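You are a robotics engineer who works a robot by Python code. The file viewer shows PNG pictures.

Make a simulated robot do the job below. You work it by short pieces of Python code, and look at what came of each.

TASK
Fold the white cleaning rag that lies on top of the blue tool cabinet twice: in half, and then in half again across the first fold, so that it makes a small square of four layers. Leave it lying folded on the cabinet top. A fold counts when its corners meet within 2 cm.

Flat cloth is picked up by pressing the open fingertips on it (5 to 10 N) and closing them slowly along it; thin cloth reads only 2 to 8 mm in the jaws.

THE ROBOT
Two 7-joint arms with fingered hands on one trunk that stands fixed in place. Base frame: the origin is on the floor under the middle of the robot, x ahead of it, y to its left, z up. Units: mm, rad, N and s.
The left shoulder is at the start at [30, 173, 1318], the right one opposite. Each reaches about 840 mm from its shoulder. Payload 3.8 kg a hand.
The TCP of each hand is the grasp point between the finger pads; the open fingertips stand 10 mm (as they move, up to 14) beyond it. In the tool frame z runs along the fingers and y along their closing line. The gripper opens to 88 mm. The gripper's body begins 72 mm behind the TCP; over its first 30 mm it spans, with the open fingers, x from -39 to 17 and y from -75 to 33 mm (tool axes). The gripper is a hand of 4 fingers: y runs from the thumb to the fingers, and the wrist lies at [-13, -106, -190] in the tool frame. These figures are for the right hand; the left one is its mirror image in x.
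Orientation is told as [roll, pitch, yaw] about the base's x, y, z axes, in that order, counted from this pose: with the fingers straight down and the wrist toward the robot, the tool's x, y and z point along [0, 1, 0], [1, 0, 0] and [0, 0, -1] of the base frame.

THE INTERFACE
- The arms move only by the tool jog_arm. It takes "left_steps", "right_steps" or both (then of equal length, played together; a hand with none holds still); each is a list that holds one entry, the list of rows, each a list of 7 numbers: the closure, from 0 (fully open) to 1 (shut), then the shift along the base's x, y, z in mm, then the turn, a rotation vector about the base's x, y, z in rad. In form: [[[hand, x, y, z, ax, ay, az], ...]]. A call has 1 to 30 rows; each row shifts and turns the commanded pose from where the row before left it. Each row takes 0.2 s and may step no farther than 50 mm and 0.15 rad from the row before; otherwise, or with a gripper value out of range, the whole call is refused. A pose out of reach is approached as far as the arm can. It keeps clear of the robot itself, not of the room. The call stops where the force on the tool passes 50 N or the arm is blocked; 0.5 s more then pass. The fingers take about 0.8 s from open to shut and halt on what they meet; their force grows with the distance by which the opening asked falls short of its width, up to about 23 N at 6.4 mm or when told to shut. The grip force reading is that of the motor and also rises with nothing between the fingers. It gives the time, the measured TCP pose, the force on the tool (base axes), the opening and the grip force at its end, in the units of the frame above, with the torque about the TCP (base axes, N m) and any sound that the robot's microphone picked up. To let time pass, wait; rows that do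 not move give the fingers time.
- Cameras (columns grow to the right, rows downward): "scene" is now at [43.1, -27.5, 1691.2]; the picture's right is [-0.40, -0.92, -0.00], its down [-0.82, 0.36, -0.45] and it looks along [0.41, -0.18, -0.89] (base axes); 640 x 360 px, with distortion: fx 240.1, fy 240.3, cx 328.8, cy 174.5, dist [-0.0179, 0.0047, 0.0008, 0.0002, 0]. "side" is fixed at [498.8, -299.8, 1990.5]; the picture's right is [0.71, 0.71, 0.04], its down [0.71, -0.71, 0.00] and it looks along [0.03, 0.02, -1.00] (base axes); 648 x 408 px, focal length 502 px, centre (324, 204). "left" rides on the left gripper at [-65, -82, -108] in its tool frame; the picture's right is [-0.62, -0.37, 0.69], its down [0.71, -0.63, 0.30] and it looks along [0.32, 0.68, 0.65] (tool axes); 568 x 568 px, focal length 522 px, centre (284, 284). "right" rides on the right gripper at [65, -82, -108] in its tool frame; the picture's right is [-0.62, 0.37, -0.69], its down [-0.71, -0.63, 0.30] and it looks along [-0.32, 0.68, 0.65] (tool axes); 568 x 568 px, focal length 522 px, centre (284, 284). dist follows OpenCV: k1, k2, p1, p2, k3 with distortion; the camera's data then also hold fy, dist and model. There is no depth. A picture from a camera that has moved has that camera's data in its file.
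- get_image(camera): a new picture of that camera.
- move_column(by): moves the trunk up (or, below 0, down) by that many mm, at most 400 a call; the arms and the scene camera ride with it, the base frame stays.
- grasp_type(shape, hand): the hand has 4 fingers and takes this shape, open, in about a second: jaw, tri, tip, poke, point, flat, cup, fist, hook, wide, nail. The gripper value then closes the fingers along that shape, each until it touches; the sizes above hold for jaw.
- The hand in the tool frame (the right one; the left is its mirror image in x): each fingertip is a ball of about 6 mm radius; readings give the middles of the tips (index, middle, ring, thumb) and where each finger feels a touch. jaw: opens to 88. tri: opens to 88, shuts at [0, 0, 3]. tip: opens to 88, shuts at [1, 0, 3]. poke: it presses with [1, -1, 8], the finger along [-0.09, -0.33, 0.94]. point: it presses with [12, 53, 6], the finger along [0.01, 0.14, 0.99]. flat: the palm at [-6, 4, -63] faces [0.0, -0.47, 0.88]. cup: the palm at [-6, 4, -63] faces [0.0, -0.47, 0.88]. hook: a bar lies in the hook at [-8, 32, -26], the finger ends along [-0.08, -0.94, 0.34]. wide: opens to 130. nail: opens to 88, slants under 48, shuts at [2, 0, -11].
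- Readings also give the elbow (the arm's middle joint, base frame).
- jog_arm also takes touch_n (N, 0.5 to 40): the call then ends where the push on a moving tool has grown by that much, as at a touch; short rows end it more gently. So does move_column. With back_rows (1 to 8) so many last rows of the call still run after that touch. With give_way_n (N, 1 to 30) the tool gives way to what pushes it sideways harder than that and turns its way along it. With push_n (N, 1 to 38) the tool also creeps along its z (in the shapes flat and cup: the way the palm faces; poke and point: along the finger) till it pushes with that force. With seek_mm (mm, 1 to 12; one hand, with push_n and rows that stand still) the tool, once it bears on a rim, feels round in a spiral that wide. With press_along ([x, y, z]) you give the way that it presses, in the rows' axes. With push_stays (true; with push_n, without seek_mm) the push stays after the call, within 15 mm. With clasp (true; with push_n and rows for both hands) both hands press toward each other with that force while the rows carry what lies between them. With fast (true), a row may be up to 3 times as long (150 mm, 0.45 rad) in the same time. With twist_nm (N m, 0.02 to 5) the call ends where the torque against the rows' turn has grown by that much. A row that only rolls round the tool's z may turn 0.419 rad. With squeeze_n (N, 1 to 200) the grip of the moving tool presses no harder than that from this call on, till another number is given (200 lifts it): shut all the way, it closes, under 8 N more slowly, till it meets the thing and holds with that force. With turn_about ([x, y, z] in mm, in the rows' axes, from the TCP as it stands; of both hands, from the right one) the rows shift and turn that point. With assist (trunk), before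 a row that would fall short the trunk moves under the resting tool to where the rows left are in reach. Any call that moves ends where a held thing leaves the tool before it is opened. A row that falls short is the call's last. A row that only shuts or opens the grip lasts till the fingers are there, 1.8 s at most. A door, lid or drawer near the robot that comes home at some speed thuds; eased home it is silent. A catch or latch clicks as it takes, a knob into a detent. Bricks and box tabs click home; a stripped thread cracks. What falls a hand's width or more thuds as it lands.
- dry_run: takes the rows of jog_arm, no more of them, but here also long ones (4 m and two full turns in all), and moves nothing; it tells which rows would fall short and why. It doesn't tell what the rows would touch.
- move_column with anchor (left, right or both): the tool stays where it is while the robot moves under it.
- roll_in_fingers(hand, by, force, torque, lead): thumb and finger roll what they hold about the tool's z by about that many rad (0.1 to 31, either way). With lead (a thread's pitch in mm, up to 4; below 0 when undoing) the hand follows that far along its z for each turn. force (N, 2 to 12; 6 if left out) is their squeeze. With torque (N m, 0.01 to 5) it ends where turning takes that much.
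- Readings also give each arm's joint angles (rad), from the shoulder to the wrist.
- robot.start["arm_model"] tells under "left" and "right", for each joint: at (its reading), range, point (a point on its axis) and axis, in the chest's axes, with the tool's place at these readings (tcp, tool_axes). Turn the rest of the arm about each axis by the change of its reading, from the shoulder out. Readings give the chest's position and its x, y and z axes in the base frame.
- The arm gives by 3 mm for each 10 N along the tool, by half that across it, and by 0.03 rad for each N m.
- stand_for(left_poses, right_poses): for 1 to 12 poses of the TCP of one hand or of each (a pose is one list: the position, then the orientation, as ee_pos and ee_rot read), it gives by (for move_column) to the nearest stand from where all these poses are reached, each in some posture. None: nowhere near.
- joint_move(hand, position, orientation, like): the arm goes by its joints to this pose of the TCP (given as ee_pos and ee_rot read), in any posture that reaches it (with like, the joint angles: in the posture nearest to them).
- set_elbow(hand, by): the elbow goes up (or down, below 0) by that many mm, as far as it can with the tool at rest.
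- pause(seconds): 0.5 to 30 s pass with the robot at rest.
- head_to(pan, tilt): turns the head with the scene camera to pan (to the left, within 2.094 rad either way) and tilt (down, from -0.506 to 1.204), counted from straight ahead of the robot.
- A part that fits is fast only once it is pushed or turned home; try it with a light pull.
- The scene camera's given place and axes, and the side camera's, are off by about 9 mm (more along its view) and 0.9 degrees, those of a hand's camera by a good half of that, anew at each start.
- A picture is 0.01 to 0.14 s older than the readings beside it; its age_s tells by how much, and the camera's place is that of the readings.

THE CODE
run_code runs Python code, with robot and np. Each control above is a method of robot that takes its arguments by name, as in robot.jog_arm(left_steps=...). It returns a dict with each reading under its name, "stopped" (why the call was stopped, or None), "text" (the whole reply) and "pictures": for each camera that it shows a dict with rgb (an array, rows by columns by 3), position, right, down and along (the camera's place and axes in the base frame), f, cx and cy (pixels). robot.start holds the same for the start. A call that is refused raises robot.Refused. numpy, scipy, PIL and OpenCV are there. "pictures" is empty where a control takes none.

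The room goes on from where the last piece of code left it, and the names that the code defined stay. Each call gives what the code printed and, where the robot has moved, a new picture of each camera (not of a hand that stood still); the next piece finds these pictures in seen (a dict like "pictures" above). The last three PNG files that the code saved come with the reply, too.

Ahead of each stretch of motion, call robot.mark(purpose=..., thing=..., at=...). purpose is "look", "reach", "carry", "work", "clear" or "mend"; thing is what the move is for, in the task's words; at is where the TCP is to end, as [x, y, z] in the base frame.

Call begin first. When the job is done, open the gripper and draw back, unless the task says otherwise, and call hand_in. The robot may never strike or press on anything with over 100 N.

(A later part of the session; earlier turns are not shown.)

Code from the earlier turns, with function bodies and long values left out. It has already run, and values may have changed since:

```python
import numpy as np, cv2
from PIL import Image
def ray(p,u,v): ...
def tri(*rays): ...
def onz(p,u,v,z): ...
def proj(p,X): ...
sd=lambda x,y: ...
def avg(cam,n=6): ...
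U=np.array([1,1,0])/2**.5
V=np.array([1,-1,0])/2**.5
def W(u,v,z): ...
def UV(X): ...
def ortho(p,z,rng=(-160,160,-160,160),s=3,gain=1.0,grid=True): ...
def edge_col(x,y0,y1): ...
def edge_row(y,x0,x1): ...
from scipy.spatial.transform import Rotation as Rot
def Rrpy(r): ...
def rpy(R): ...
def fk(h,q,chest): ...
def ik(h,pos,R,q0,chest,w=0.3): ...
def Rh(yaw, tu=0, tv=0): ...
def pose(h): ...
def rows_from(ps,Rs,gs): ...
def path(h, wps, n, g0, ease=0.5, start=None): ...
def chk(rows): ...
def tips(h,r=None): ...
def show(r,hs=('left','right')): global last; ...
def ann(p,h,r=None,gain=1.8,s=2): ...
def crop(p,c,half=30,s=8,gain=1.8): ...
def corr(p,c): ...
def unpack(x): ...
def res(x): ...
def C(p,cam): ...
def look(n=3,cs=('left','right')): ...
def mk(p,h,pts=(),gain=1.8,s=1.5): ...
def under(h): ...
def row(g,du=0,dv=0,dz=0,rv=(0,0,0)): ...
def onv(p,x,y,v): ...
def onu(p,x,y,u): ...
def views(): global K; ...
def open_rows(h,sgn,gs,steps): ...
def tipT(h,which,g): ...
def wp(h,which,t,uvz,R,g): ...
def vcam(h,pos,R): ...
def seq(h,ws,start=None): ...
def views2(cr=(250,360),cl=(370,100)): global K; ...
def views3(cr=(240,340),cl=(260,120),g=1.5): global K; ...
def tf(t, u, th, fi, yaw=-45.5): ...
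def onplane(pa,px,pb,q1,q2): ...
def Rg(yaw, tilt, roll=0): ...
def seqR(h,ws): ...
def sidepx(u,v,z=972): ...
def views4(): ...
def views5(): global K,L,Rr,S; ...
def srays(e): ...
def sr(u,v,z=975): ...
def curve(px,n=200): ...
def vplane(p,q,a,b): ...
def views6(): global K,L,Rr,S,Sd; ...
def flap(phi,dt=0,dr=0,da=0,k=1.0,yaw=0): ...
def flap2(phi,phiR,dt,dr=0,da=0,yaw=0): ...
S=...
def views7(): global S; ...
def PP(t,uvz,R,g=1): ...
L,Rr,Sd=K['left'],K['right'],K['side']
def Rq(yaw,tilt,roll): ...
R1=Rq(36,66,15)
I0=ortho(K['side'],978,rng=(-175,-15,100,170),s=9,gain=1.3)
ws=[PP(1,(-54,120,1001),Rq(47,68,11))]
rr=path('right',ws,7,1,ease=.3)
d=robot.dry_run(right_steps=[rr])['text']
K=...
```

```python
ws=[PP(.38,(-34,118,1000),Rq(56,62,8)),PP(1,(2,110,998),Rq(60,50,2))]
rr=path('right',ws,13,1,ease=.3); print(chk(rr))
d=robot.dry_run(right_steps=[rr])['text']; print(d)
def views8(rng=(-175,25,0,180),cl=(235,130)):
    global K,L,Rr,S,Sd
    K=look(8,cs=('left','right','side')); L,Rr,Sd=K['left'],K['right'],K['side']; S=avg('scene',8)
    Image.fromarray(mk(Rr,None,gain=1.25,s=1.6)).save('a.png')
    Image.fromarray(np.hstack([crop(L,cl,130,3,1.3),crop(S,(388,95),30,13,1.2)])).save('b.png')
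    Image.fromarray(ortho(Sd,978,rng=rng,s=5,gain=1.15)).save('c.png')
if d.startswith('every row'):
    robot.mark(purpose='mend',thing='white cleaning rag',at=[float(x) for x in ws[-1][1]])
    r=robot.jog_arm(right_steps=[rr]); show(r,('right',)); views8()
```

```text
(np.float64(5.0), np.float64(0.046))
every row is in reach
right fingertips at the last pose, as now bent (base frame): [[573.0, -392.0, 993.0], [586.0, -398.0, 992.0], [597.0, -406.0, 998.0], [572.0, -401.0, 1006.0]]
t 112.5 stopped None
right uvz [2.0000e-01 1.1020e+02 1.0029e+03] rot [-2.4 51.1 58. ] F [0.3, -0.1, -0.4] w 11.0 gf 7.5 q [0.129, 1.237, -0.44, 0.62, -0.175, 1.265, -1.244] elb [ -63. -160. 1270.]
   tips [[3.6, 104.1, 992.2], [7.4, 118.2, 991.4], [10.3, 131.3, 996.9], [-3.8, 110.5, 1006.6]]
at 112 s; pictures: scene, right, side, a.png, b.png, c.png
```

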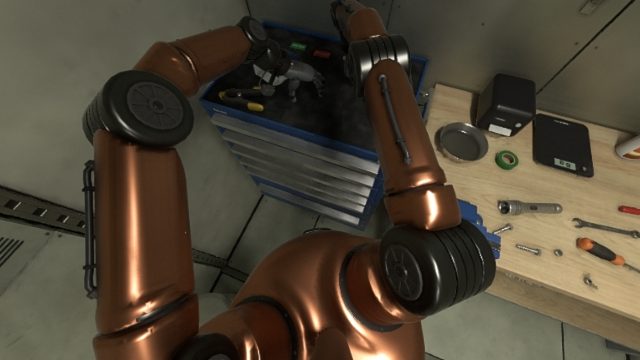

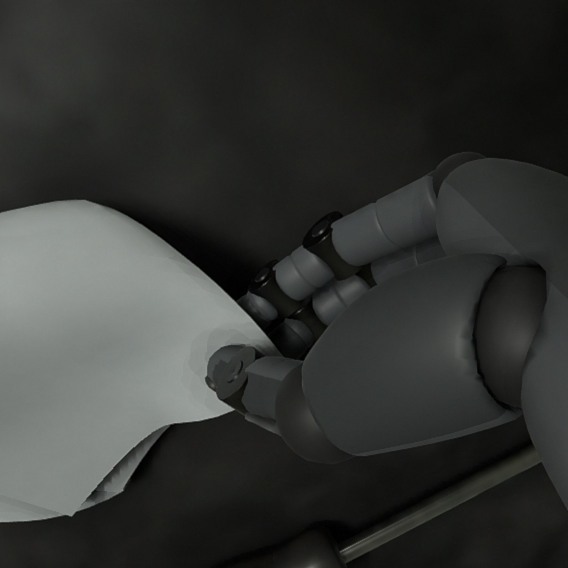

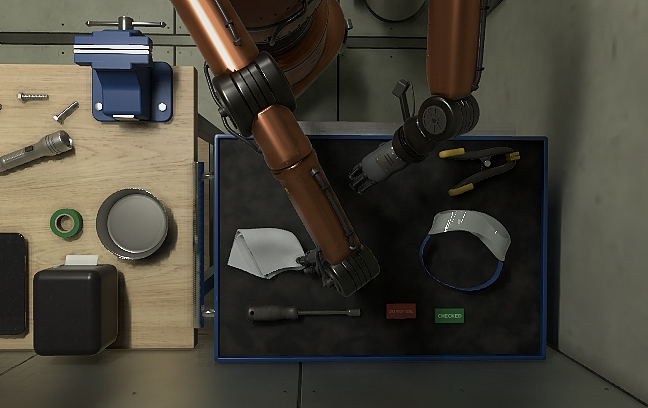

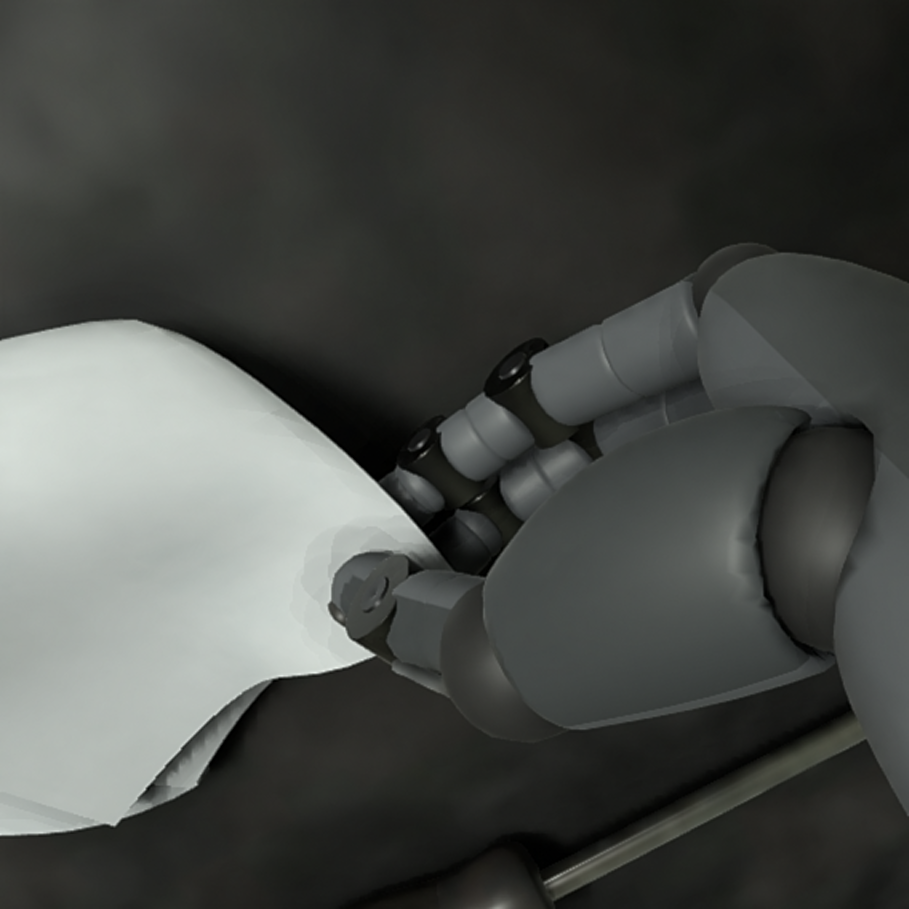

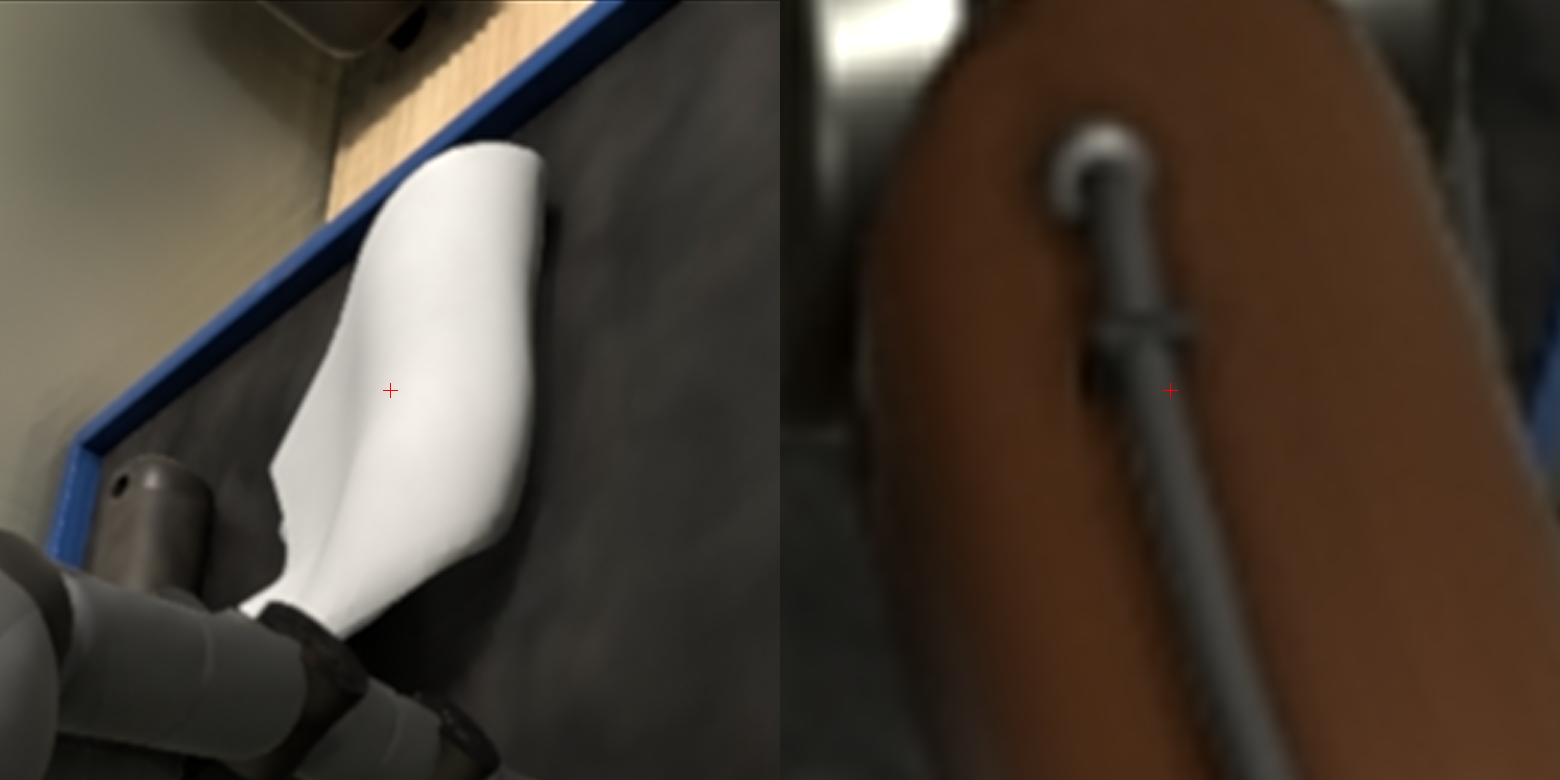

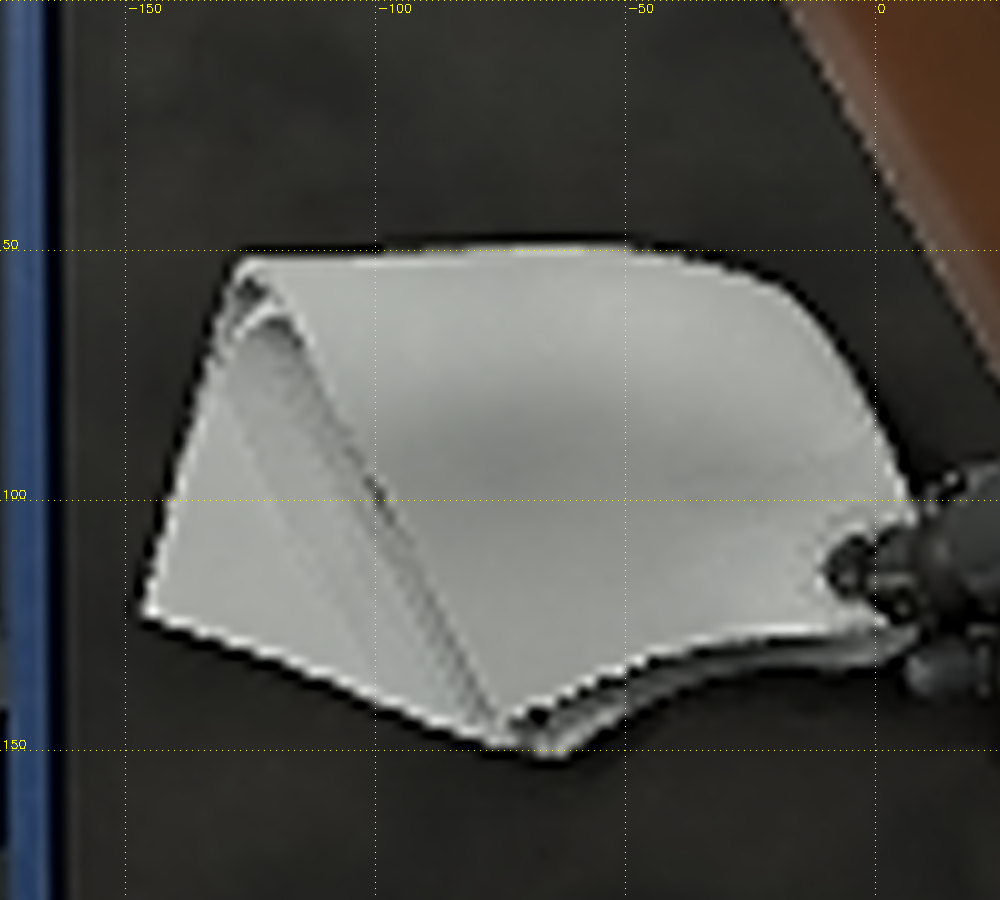

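```python
p0,R0c=pose('right'); yh=R0c[:,1]*np.array([1,1,0]); yh/=np.linalg.norm(yh); yu=np.array([yh@U,yh@V]); print(yu)
i0=UV(tips('right')[0])
w_=[wp('right','index',.22,(i0[0],i0[1],983),Rg(58,48),1),
    wp('right','index',.5,(i0[0]+9*yu[0],i0[1]+9*yu[1],977.5),Rg(58,45),.8),
    wp('right','index',1,(i0[0]+34*yu[0],i0[1]+34*yu[1],979),Rg(58,34),.58)]
rr=path('right',w_,9,1,ease=0.1)
for x,gg in zip(rr,[1,1,.9,.83,.77,.72,.67,.62,.58]): x[0]=gg
st=(w_[-1][1],w_[-1][2])
R2=Rg(50,-28)
w2=[wp('right','index',.25,(40,100,1022),Rg(57,20),.55),wp('right','thumb',.65,(-90,95,1040),Rg(52,-12),.5),wp('right','thumb',1,(-138,100,1003),R2,.5)]
r2=path('right',w2,16,.58,ease=.35,start=st)
print(chk(rr),chk(r2))
p,Rc=pose('right')
for r_ in rr+r2:
    p=p+np.array(r_[1:4]); Rc=Rot.from_rotvec(r_[4:]).as_matrix()@Rc
    print(round(r_[0],2),[UV(p+Rc@tipT('right',n,r_[0])).round(0).tolist() for n in('index','thumb')])
print('wrist',UV(p+Rc@np.array([-13,-106,-190])).round(0),'cam',UV(p+Rc@np.array([65,-82,-108])).round(0))
d=robot.dry_run(right_steps=[rr+r2])['text']; print(d)
```

```text
[ 0.97421032 -0.22564186]
(np.float64(8.8), np.float64(0.045)) (np.float64(20.5), np.float64(0.106))
1 [[2.0, 105.0, 988.0], [-5.0, 111.0, 997.0]]
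1 [[3.0, 104.0, 983.0], [-3.0, 111.0, 992.0]]
0.9 [[7.0, 103.0, 980.0], [-5.0, 111.0, 995.0]]
0.83 [[11.0, 103.0, 978.0], [-6.0, 112.0, 998.0]]
0.77 [[14.0, 102.0, 977.0], [-7.0, 112.0, 1000.0]]
0.72 [[19.0, 101.0, 977.0], [-6.0, 112.0, 1002.0]]
0.67 [[25.0, 99.0, 977.0], [-5.0, 111.0, 1004.0]]
0.62 [[31.0, 98.0, 978.0], [-3.0, 111.0, 1006.0]]
0.58 [[37.0, 96.0, 979.0], [-1.0, 110.0, 1008.0]]
0.57 [[38.0, 97.0, 988.0], [-1.0, 111.0, 1016.0]]
0.57 [[39.0, 98.0, 999.0], [-2.0, 112.0, 1024.0]]
0.56 [[40.0, 98.0, 1009.0], [-3.0, 113.0, 1033.0]]
0.55 [[40.0, 99.0, 1018.0], [-5.0, 114.0, 1039.0]]
0.55 [[39.0, 100.0, 1025.0], [-8.0, 115.0, 1042.0]]
0.54 [[31.0, 98.0, 1031.0], [-19.0, 113.0, 1043.0]]
0.53 [[16.0, 94.0, 1037.0], [-35.0, 108.0, 1044.0]]
0.52 [[-2.0, 89.0, 1042.0], [-55.0, 102.0, 1044.0]]
0.51 [[-21.0, 85.0, 1047.0], [-75.0, 98.0, 1042.0]]
0.5 [[-35.0, 83.0, 1050.0], [-90.0, 95.0, 1040.0]]
0.5 [[-47.0, 83.0, 1050.0], [-101.0, 95.0, 1037.0]]
0.5 [[-58.0, 84.0, 1048.0], [-111.0, 95.0, 1032.0]]
0.5 [[-67.0, 85.0, 1044.0], [-120.0, 96.0, 1025.0]]
0.5 [[-75.0, 87.0, 1038.0], [-127.0, 97.0, 1017.0]]
0.5 [[-82.0, 89.0, 1033.0], [-133.0, 98.0, 1010.0]]
0.5 [[-88.0, 91.0, 1028.0], [-138.0, 100.0, 1003.0]]
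wrist [-295.  127. 1136.] cam [-242.   44. 1075.]
every row is in reach
right fingertips at the last pose, as now bent (base frame): [[489.0, -459.0, 1021.0], [500.0, -467.0, 1021.0], [507.0, -480.0, 1021.0], [482.0, -473.0, 1015.0]]
at 112 s; pictures: scene, side
```

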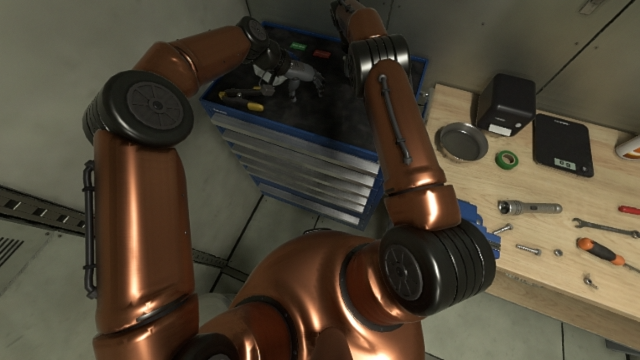

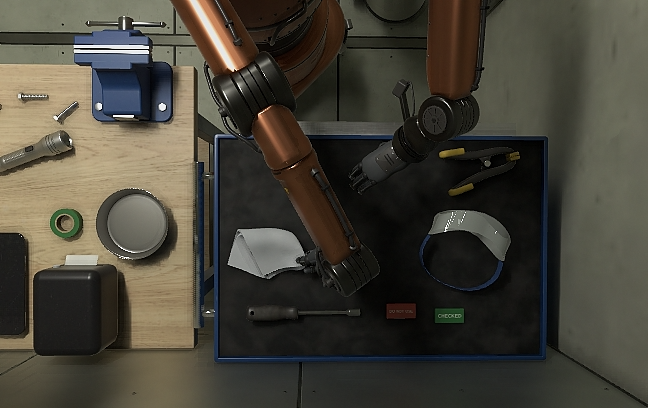

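```python
robot.mark(purpose='clear',thing='white cleaning rag',at=[float(x) for x in w_[-1][1]])
r=robot.jog_arm(right_steps=[rr]); show(r,('right',)); views8(rng=(-160,50,20,180))
```

```text
t 114.8 stopped None
right uvz [ 20.9 104.9 995.8] rot [-0.5 34.  58. ] F [0.0, -0.1, 0.1] w 36.6 gf 0.0 q [0.225, 1.154, -0.283, 0.693, -0.024, 1.178, -1.335] elb [ -90. -146. 1285.]
   tips [[37.3, 95.3, 978.7], [42.5, 109.3, 978.9], [46.0, 122.6, 982.3], [-0.2, 109.5, 1008.5]]
at 115 s; pictures: scene, right, side, a.png, b.png, c.png
```

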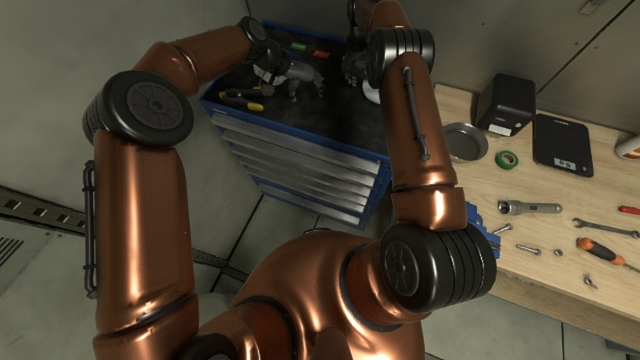

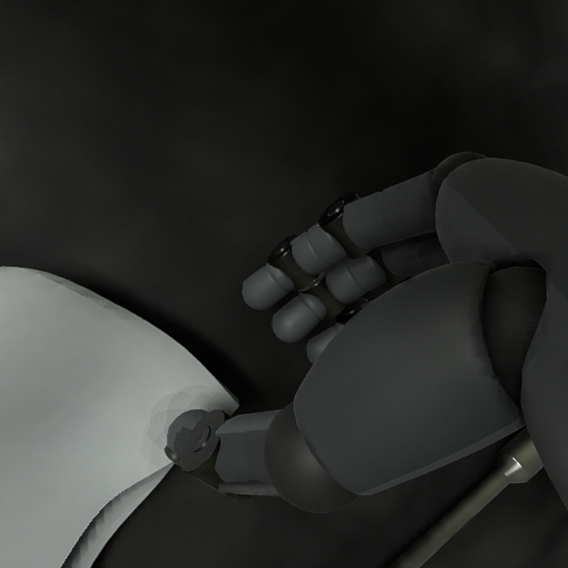

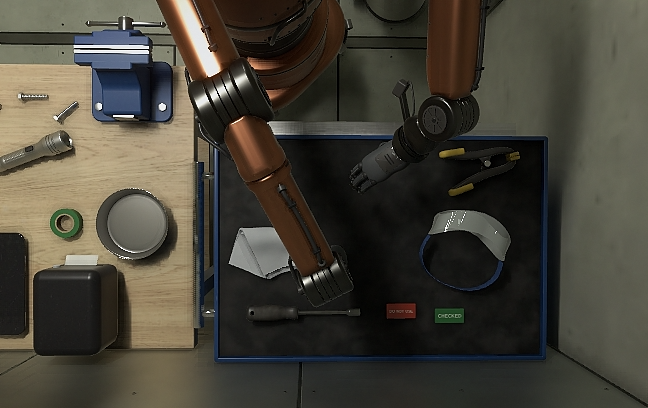

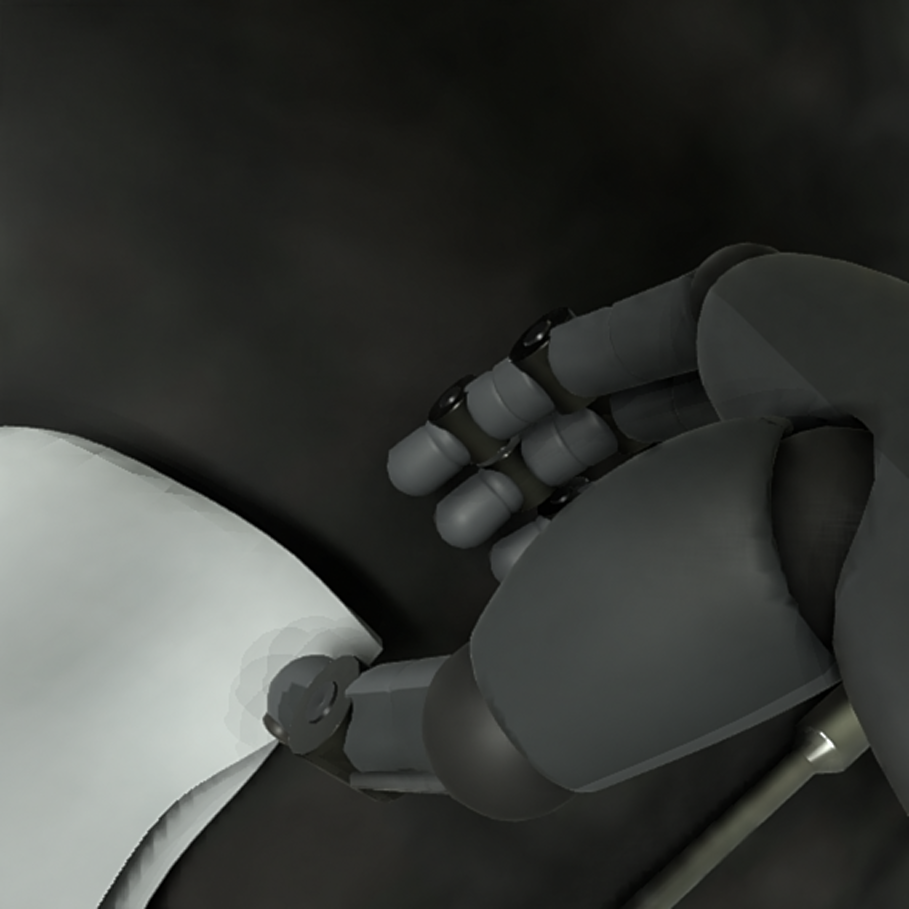

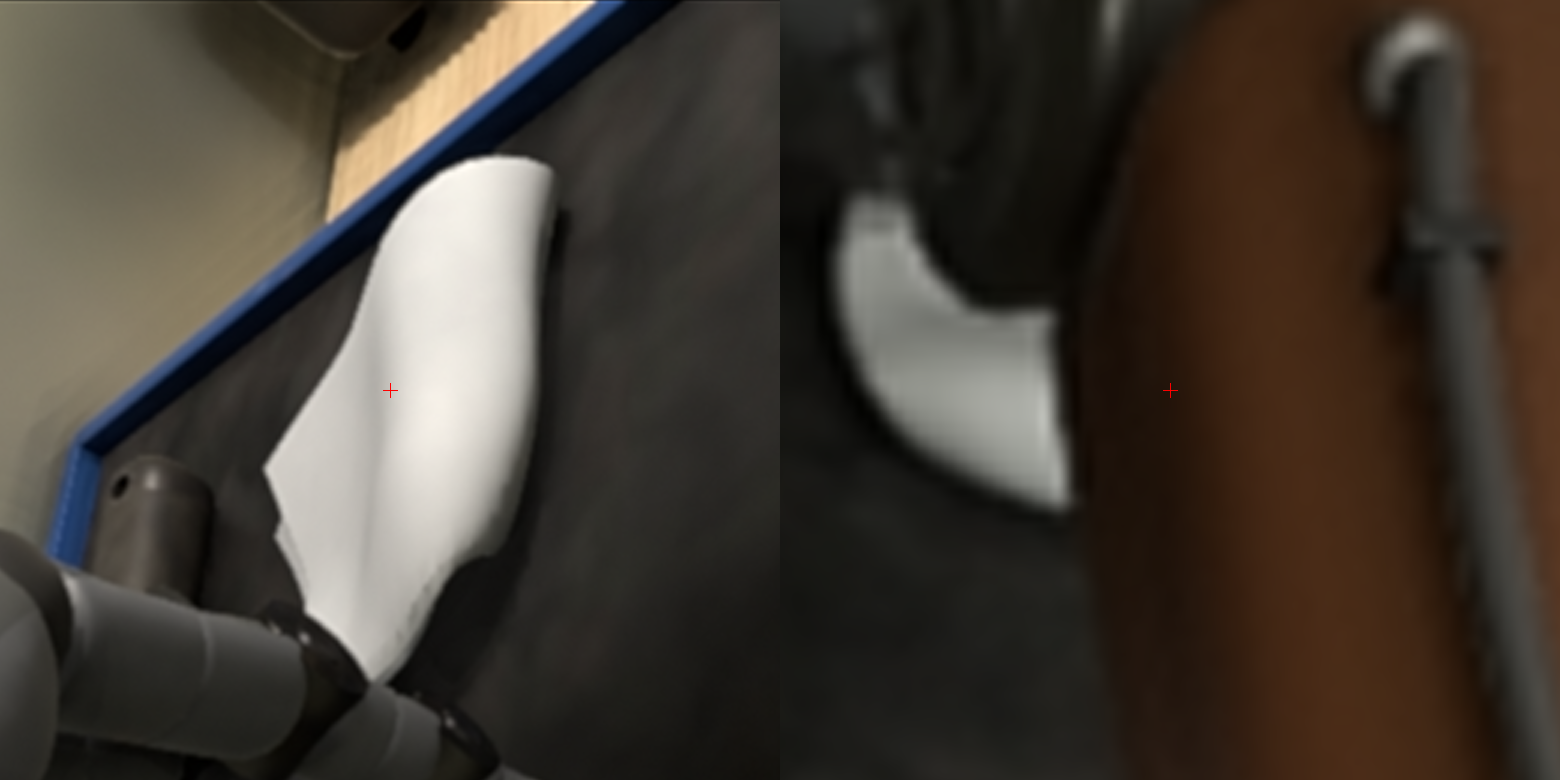

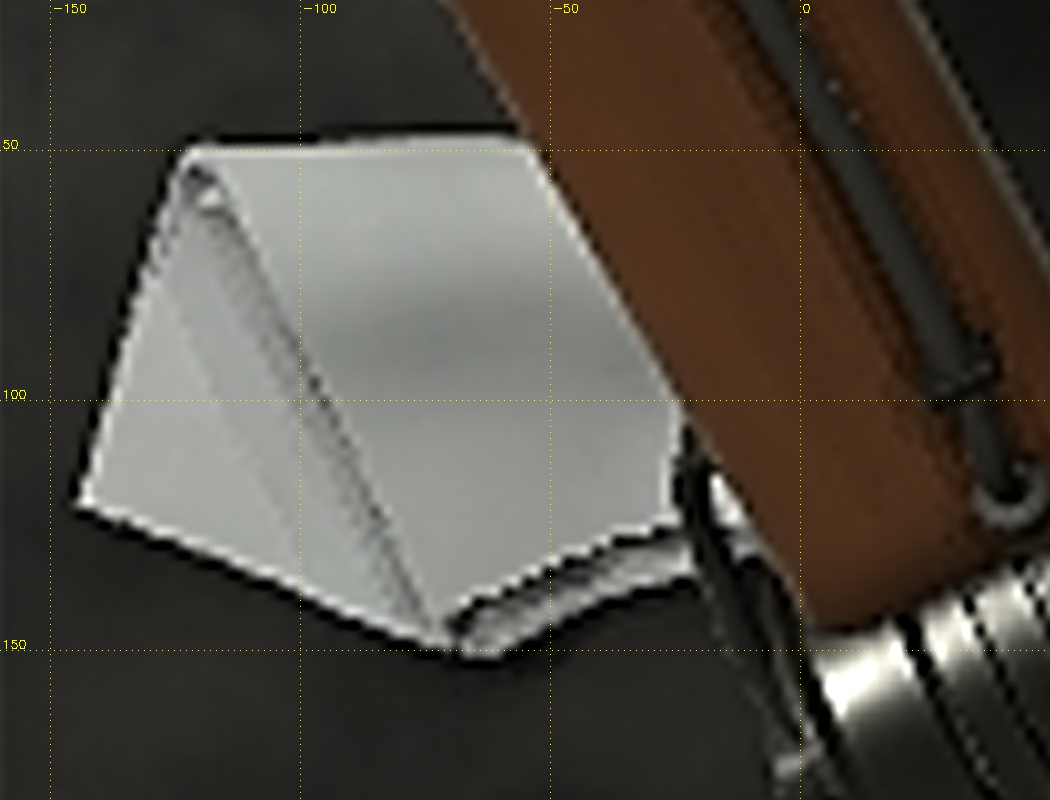

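```python
r2=path('right',w2,16,.58,ease=.35)
d=robot.dry_run(right_steps=[r2])['text']; print(d)
if d.startswith('every row'):
    robot.mark(purpose='mend',thing='white cleaning rag',at=[float(x) for x in w2[-1][1]])
    r=robot.jog_arm(right_steps=[r2]); show(r,('right',)); views8(rng=(-160,50,20,180))
    Image.fromarray(mk(Rr,None,gain=1.4,s=2)).save('a.png')
```

```text
every row is in reach
right fingertips at the last pose, as now bent (base frame): [[497.0, -450.0, 1027.0], [508.0, -459.0, 1027.0], [517.0, -469.0, 1030.0], [472.0, -487.0, 1005.0]]
t 118.4 stopped None
right uvz [-116.    99.8 1015.8] rot [  0.8 -28.3  49.8] F [-0.2, 0.7, 0.0] w 43.5 gf 0.1 q [1.026, 0.963, 0.241, 1.035, 0.721, 1.286, -2.14] elb [-316. -126. 1285.]
   tips [[-89.9, 92.2, 1026.6], [-89.2, 108.5, 1026.5], [-89.7, 120.7, 1028.7], [-140.1, 101.5, 1001.4]]
at 118 s; pictures: scene, right, side, b.png, c.png, a.png
```

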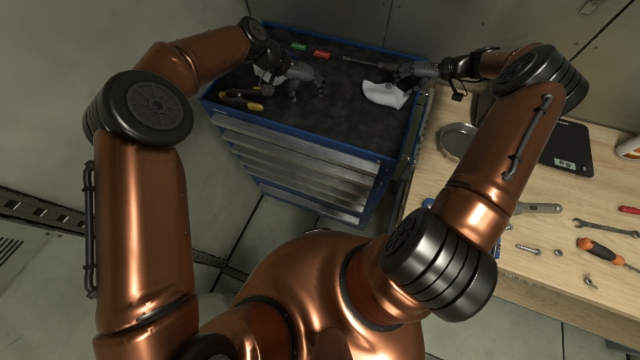

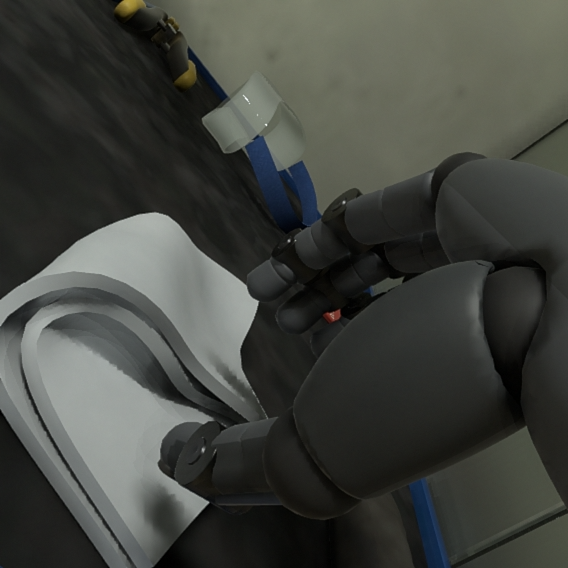

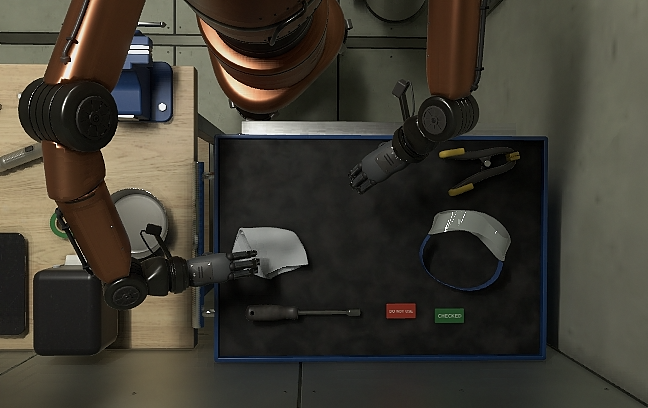

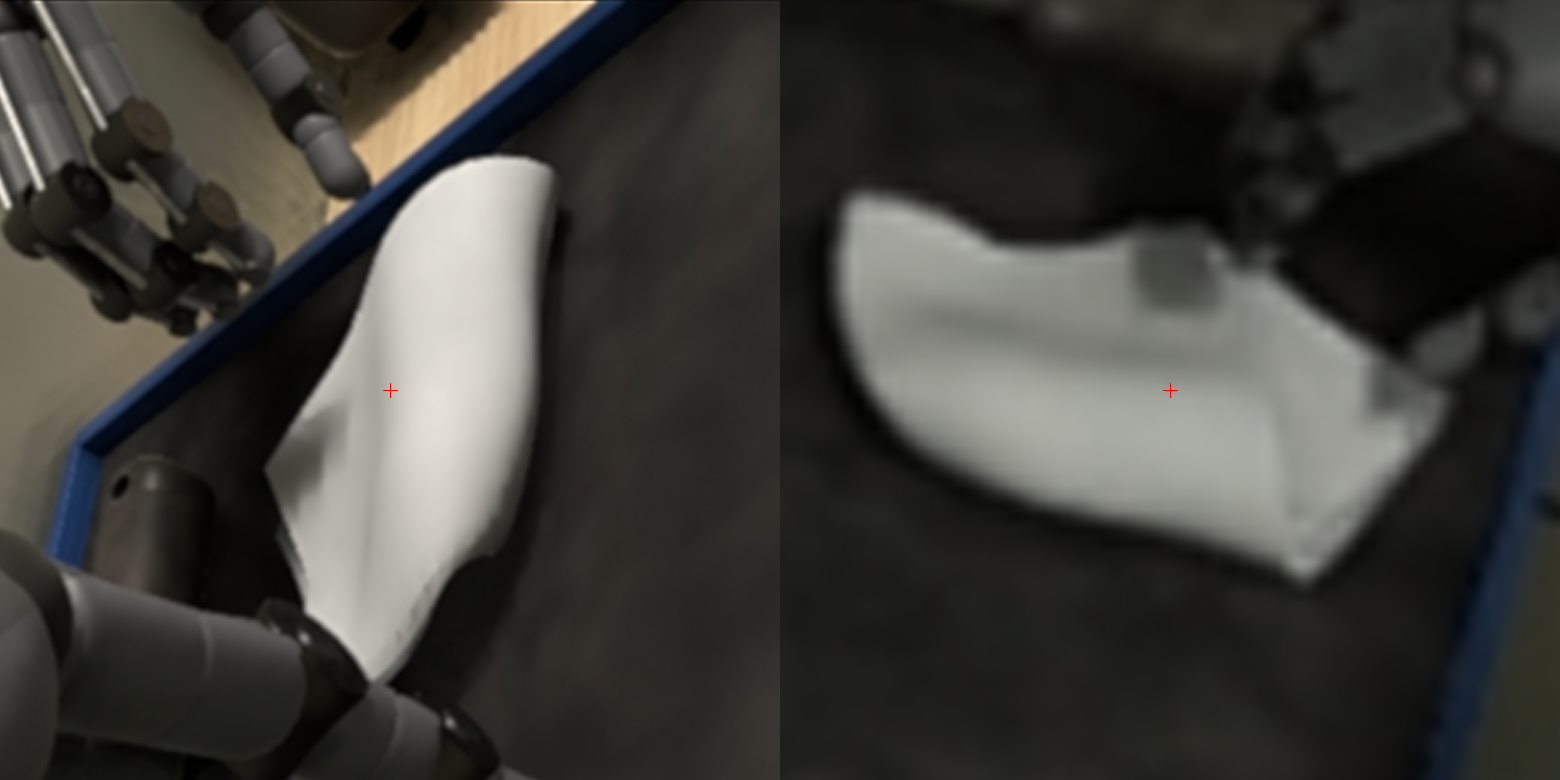

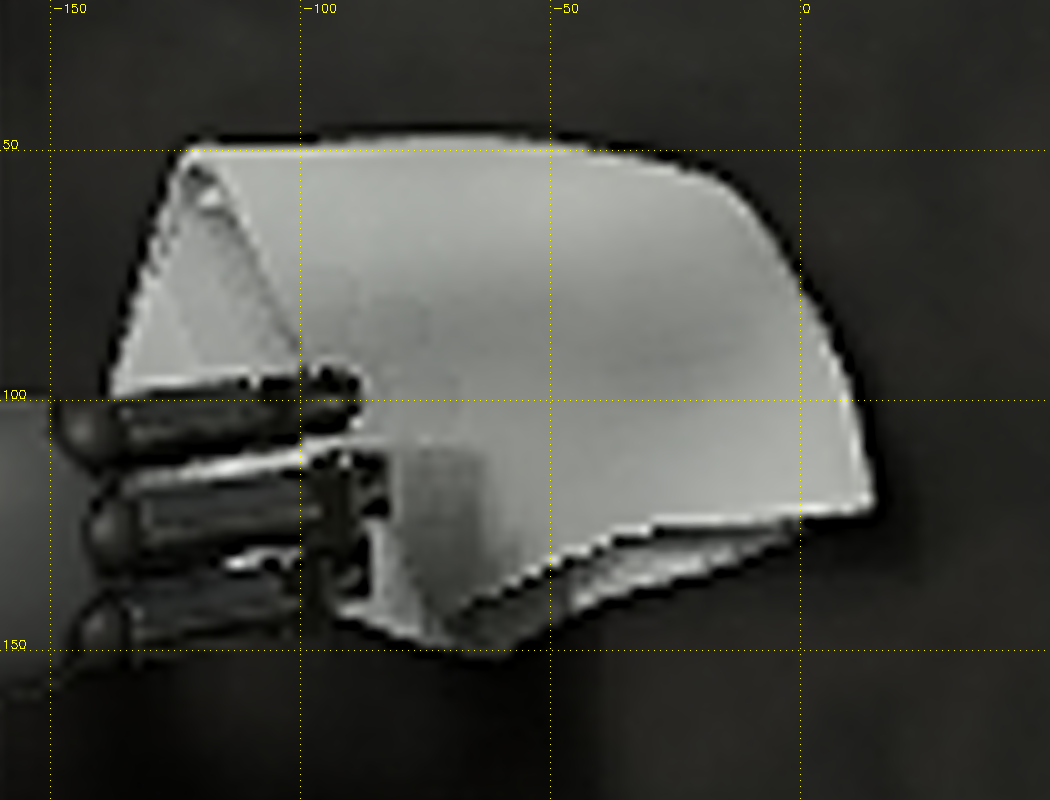

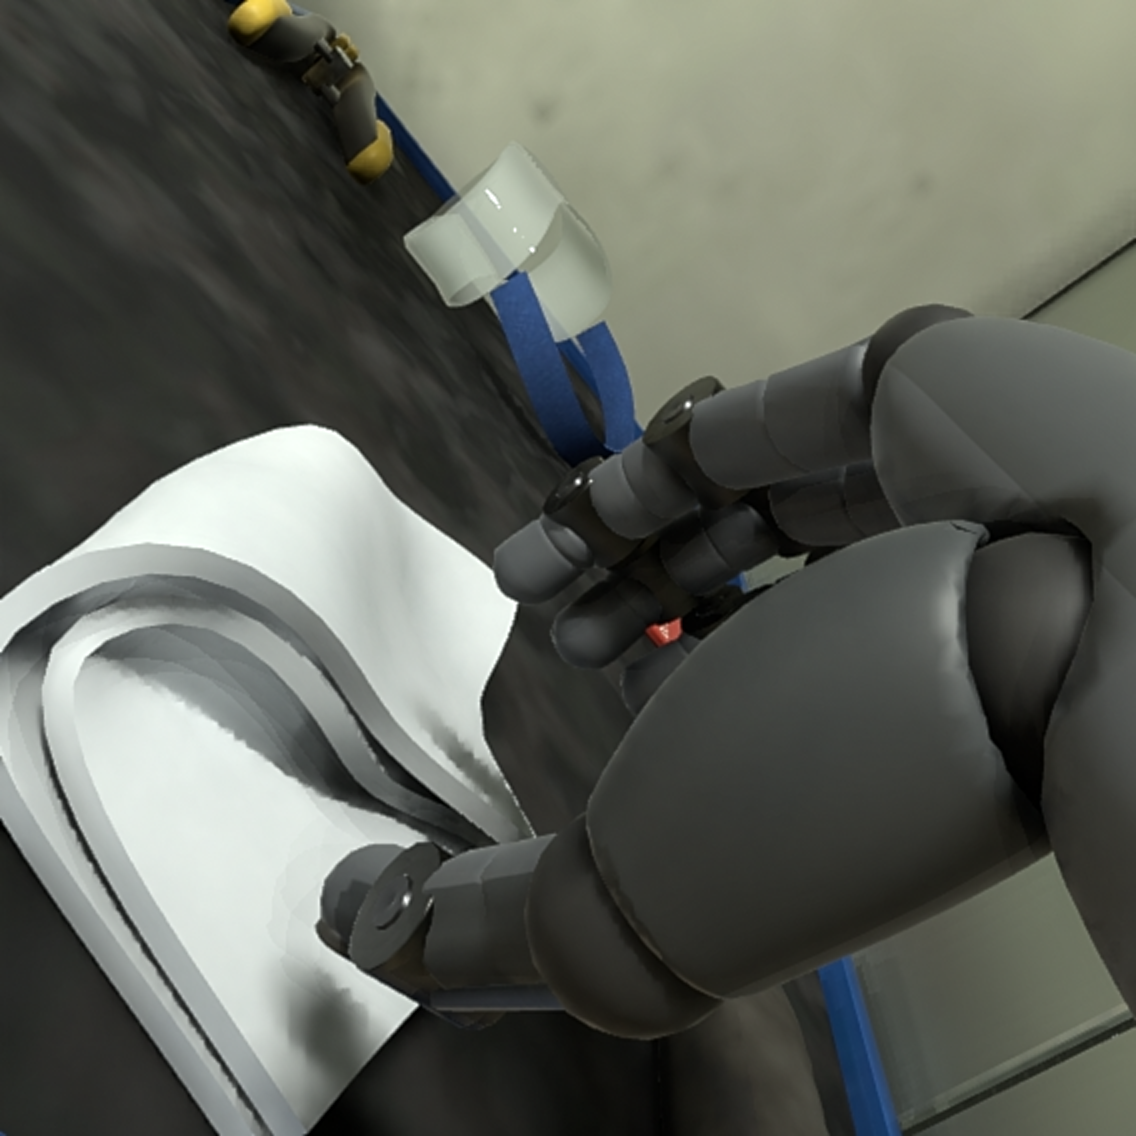

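```python
K=look(12,cs=('left','right','side')); L,Rr,Sd=K['left'],K['right'],K['side']
edge=curve([(-121,52),(-115,62),(-108,76),(-97,97),(-85,122),(-74,145)],300)
def onA(q,du=0):
    best=min((sum(tri(ray(Rr,*q),sr(e[0]+du,e[1],978))[1]),i) for i,e in enumerate(edge))
    X,e=tri(ray(Rr,*q),sr(edge[best[1]][0]+du,edge[best[1]][1],978)); return UV(X).round(1),e
for q in [(80,550),(150,544),(230,560),(300,615),(350,672),(400,735),(470,785),(530,838)]: print('A top',*onA(np.array(q)/2))
for q in [(90,655),(150,622),(220,638),(290,690),(335,755),(390,812),(450,845)]: print('B under',*onA(np.array(q)/2),*onA(np.array(q)/2,5))
print('D top edge',[UV(onz(Rr,*(np.array(q)/2),973)).round(0).tolist() for q in [(120,850),(200,985),(305,1132),(418,1006)]])
print('C bottom edge',[UV(onz(Rr,*(np.array(q)/2),965.3)).round(0).tolist() for q in [(0,820),(110,985),(218,1132)]])
Image.fromarray(crop(Rr,(190,380),90,6,1.7)).save('a.png')
Image.fromarray(ortho(Sd,978,rng=(-110,-20,100,165),s=11,gain=1.8)).save('b.png')
Image.fromarray(crop(L,(205,170),40,12,1.3)).save('c.png')
```

```text
A top [-119.1   50.2  993.3] [0.9, 0.9]
A top [-116.1   54.2  999.1] [0.0, 0.0]
A top [-110.9   62.1 1002.9] [0.0, 0.0]
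A top [-105.1   74.2 1001.7] [0.1, 0.1]
A top [-99.2  86.5 998.1] [0.0, 0.0]
A top [-92.6 101.  993.4] [0.0, 0.0]
A top [-84.9 117.7 992.3] [0.1, 0.1]
A top [-76.3 136.4 989.3] [0.0, 0.0]
B under [-115.8   60.   980.8] [0.0, 0.0] [-111.3   60.1  977.3] [0.0, 0.0]
B under [-113.3   61.7  989.2] [0.0, 0.0] [-108.8   61.9  986.1] [0.0, 0.0]
B under [-108.9   69.6  992.4] [0.0, 0.0] [-104.2   70.   989.4] [0.0, 0.0]
B under [-102.6   82.4  990.8] [0.1, 0.1] [-97.7  83.4 987.7] [0.1, 0.1]
B under [-96.4  96.2 984.7] [0.1, 0.1] [-91.1  97.8 981.4] [0.0, 0.0]
B under [-89.4 112.  980.3] [0.0, 0.0] [-84.2 113.8 977. ] [0.1, 0.1]
B under [-82.8 125.9 980.2] [0.0, 0.0] [-77.2 128.3 976.9] [0.1, 0.1]
D top edge [[-129.0, 81.0, 973.0], [-136.0, 99.0, 973.0], [-142.0, 121.0, 973.0], [-110.0, 134.0, 973.0]]
C bottom edge [[-130.0, 68.0, 965.0], [-138.0, 92.0, 965.0], [-143.0, 114.0, 965.0]]
at 118 s; pictures: a.png, b.png, c.png
```

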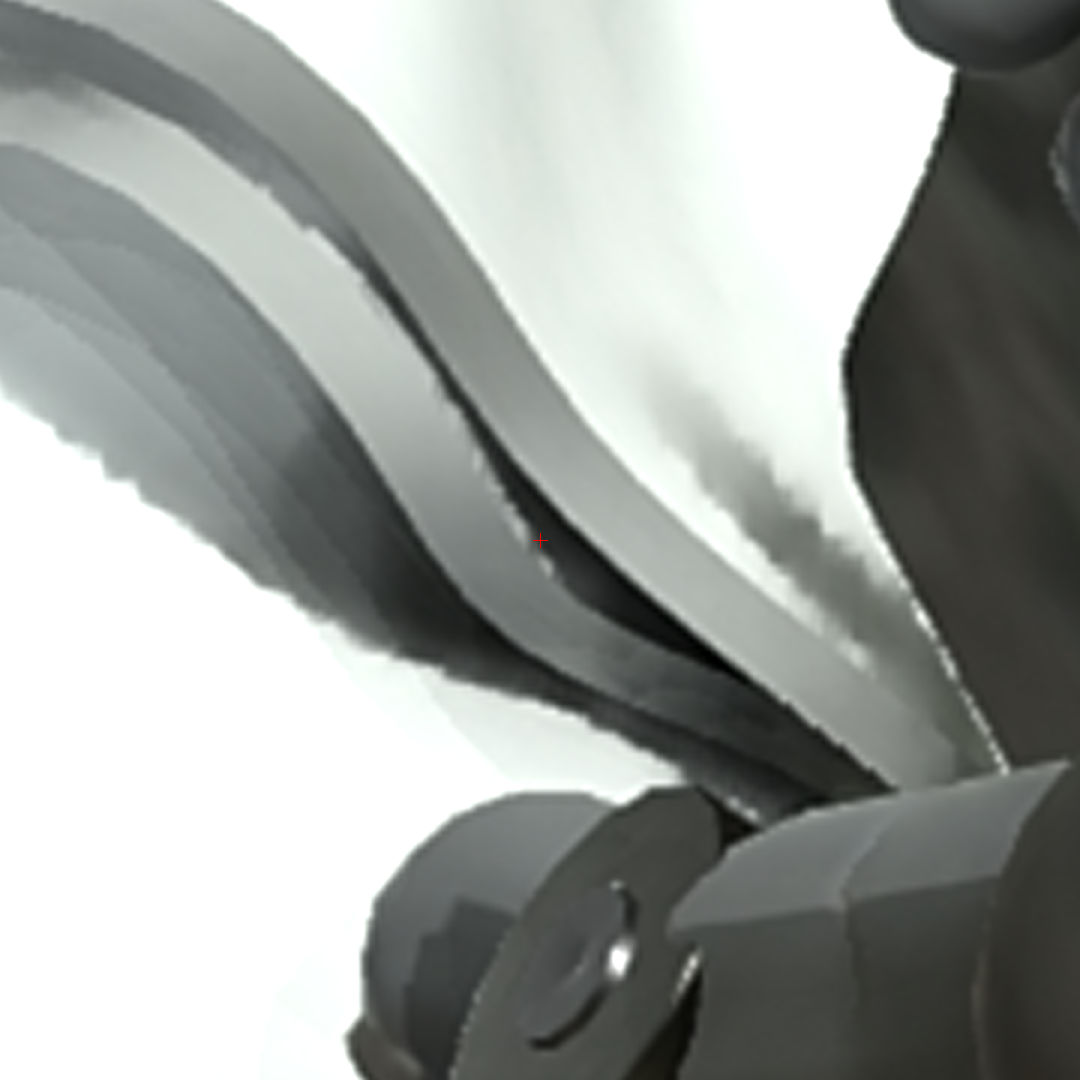

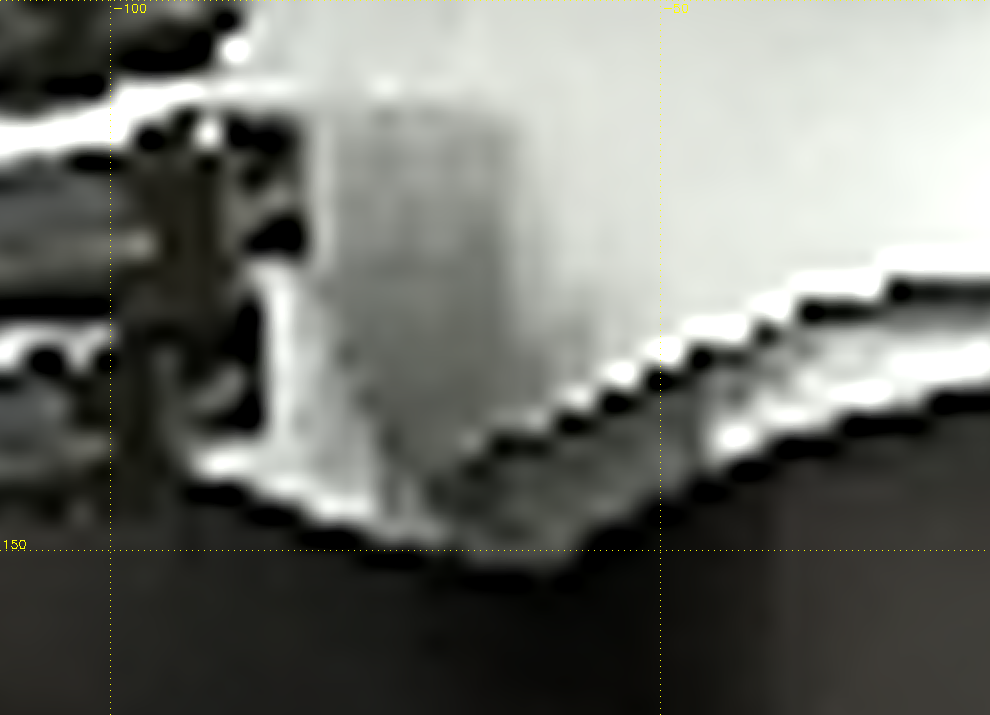

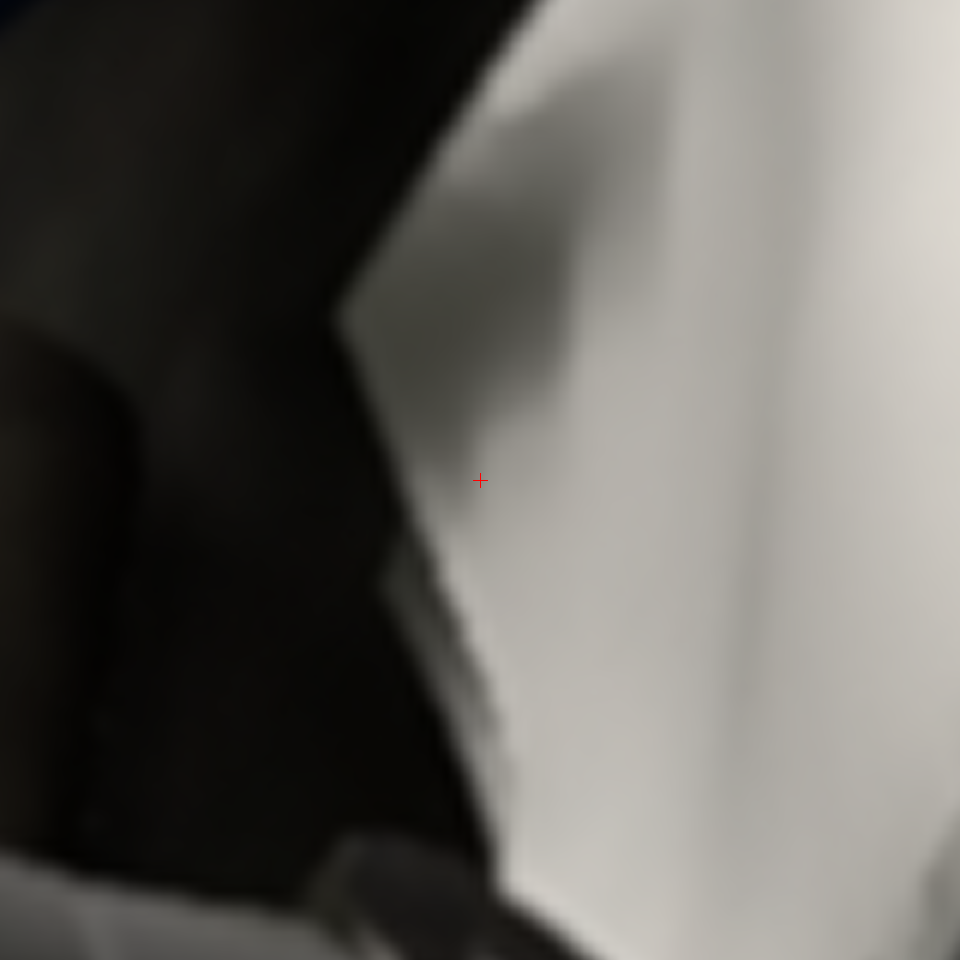

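```python
e2=np.array([.48,.877]); n2=np.array([.877,-.48])
def info(p,R): return 'wrist',UV(p+R@np.array([-13,-106,-190])).round(0).tolist(),'cam',UV(p+R@np.array([65,-82,-108])).round(0).tolist(),'thenar',UV(p+R@np.array([0,-50,-60])).round(0).tolist()
for yaw,tilt,roll in ((70,-38,15),(70,-38,-15),(68,-40,-20),(68,-40,20),(64,-38,-15),(64,-38,15)):
    R=Rg(yaw,tilt,roll)
    ws=[wp('right','thumb',.5,(-112,97,981.5),R,.55),wp('right','thumb',.8,(-87,86,981.5),R,.55),wp('right','thumb',1,(-76,103,996),R,.6)]
    rr=path('right',ws,12,.5)
    print(yaw,tilt,roll,info(ws[1][1],R),robot.dry_run(right_steps=[rr])['text'][:60])
```

```text
70 -38 15 ('wrist', [-220.0, 217.0, 1076.0], 'cam', [-210.0, 106.0, 1044.0], 'thenar', [-131.0, 124.0, 1014.0]) right hand would fall short: row 4, 5, 6 (row 4: the arm is 
70 -38 -15 ('wrist', [-265.0, 128.0, 1081.0], 'cam', [-216.0, 45.0, 1018.0], 'thenar', [-145.0, 95.0, 1014.0]) every row is in reach
right fingertips at the last pose, as 
68 -40 -20 ('wrist', [-274.0, 107.0, 1072.0], 'cam', [-213.0, 32.0, 1008.0], 'thenar', [-147.0, 88.0, 1011.0]) every row is in reach
right fingertips at the last pose, as 
68 -40 20 ('wrist', [-217.0, 226.0, 1065.0], 'cam', [-210.0, 113.0, 1042.0], 'thenar', [-130.0, 128.0, 1011.0]) right hand would fall short: row 4, 5, 6 (row 4: the arm is 
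64 -38 -15 ('wrist', [-269.0, 109.0, 1081.0], 'cam', [-211.0, 32.0, 1018.0], 'thenar', [-145.0, 89.0, 1014.0]) every row is in reach
right fingertips at the last pose, as 
64 -38 15 ('wrist', [-232.0, 202.0, 1076.0], 'cam', [-212.0, 93.0, 1044.0], 'thenar', [-135.0, 119.0, 1014.0]) right hand would fall short: row 5, 6 (row 5: the arm is str
at 118 s; pictures: scene, side
```

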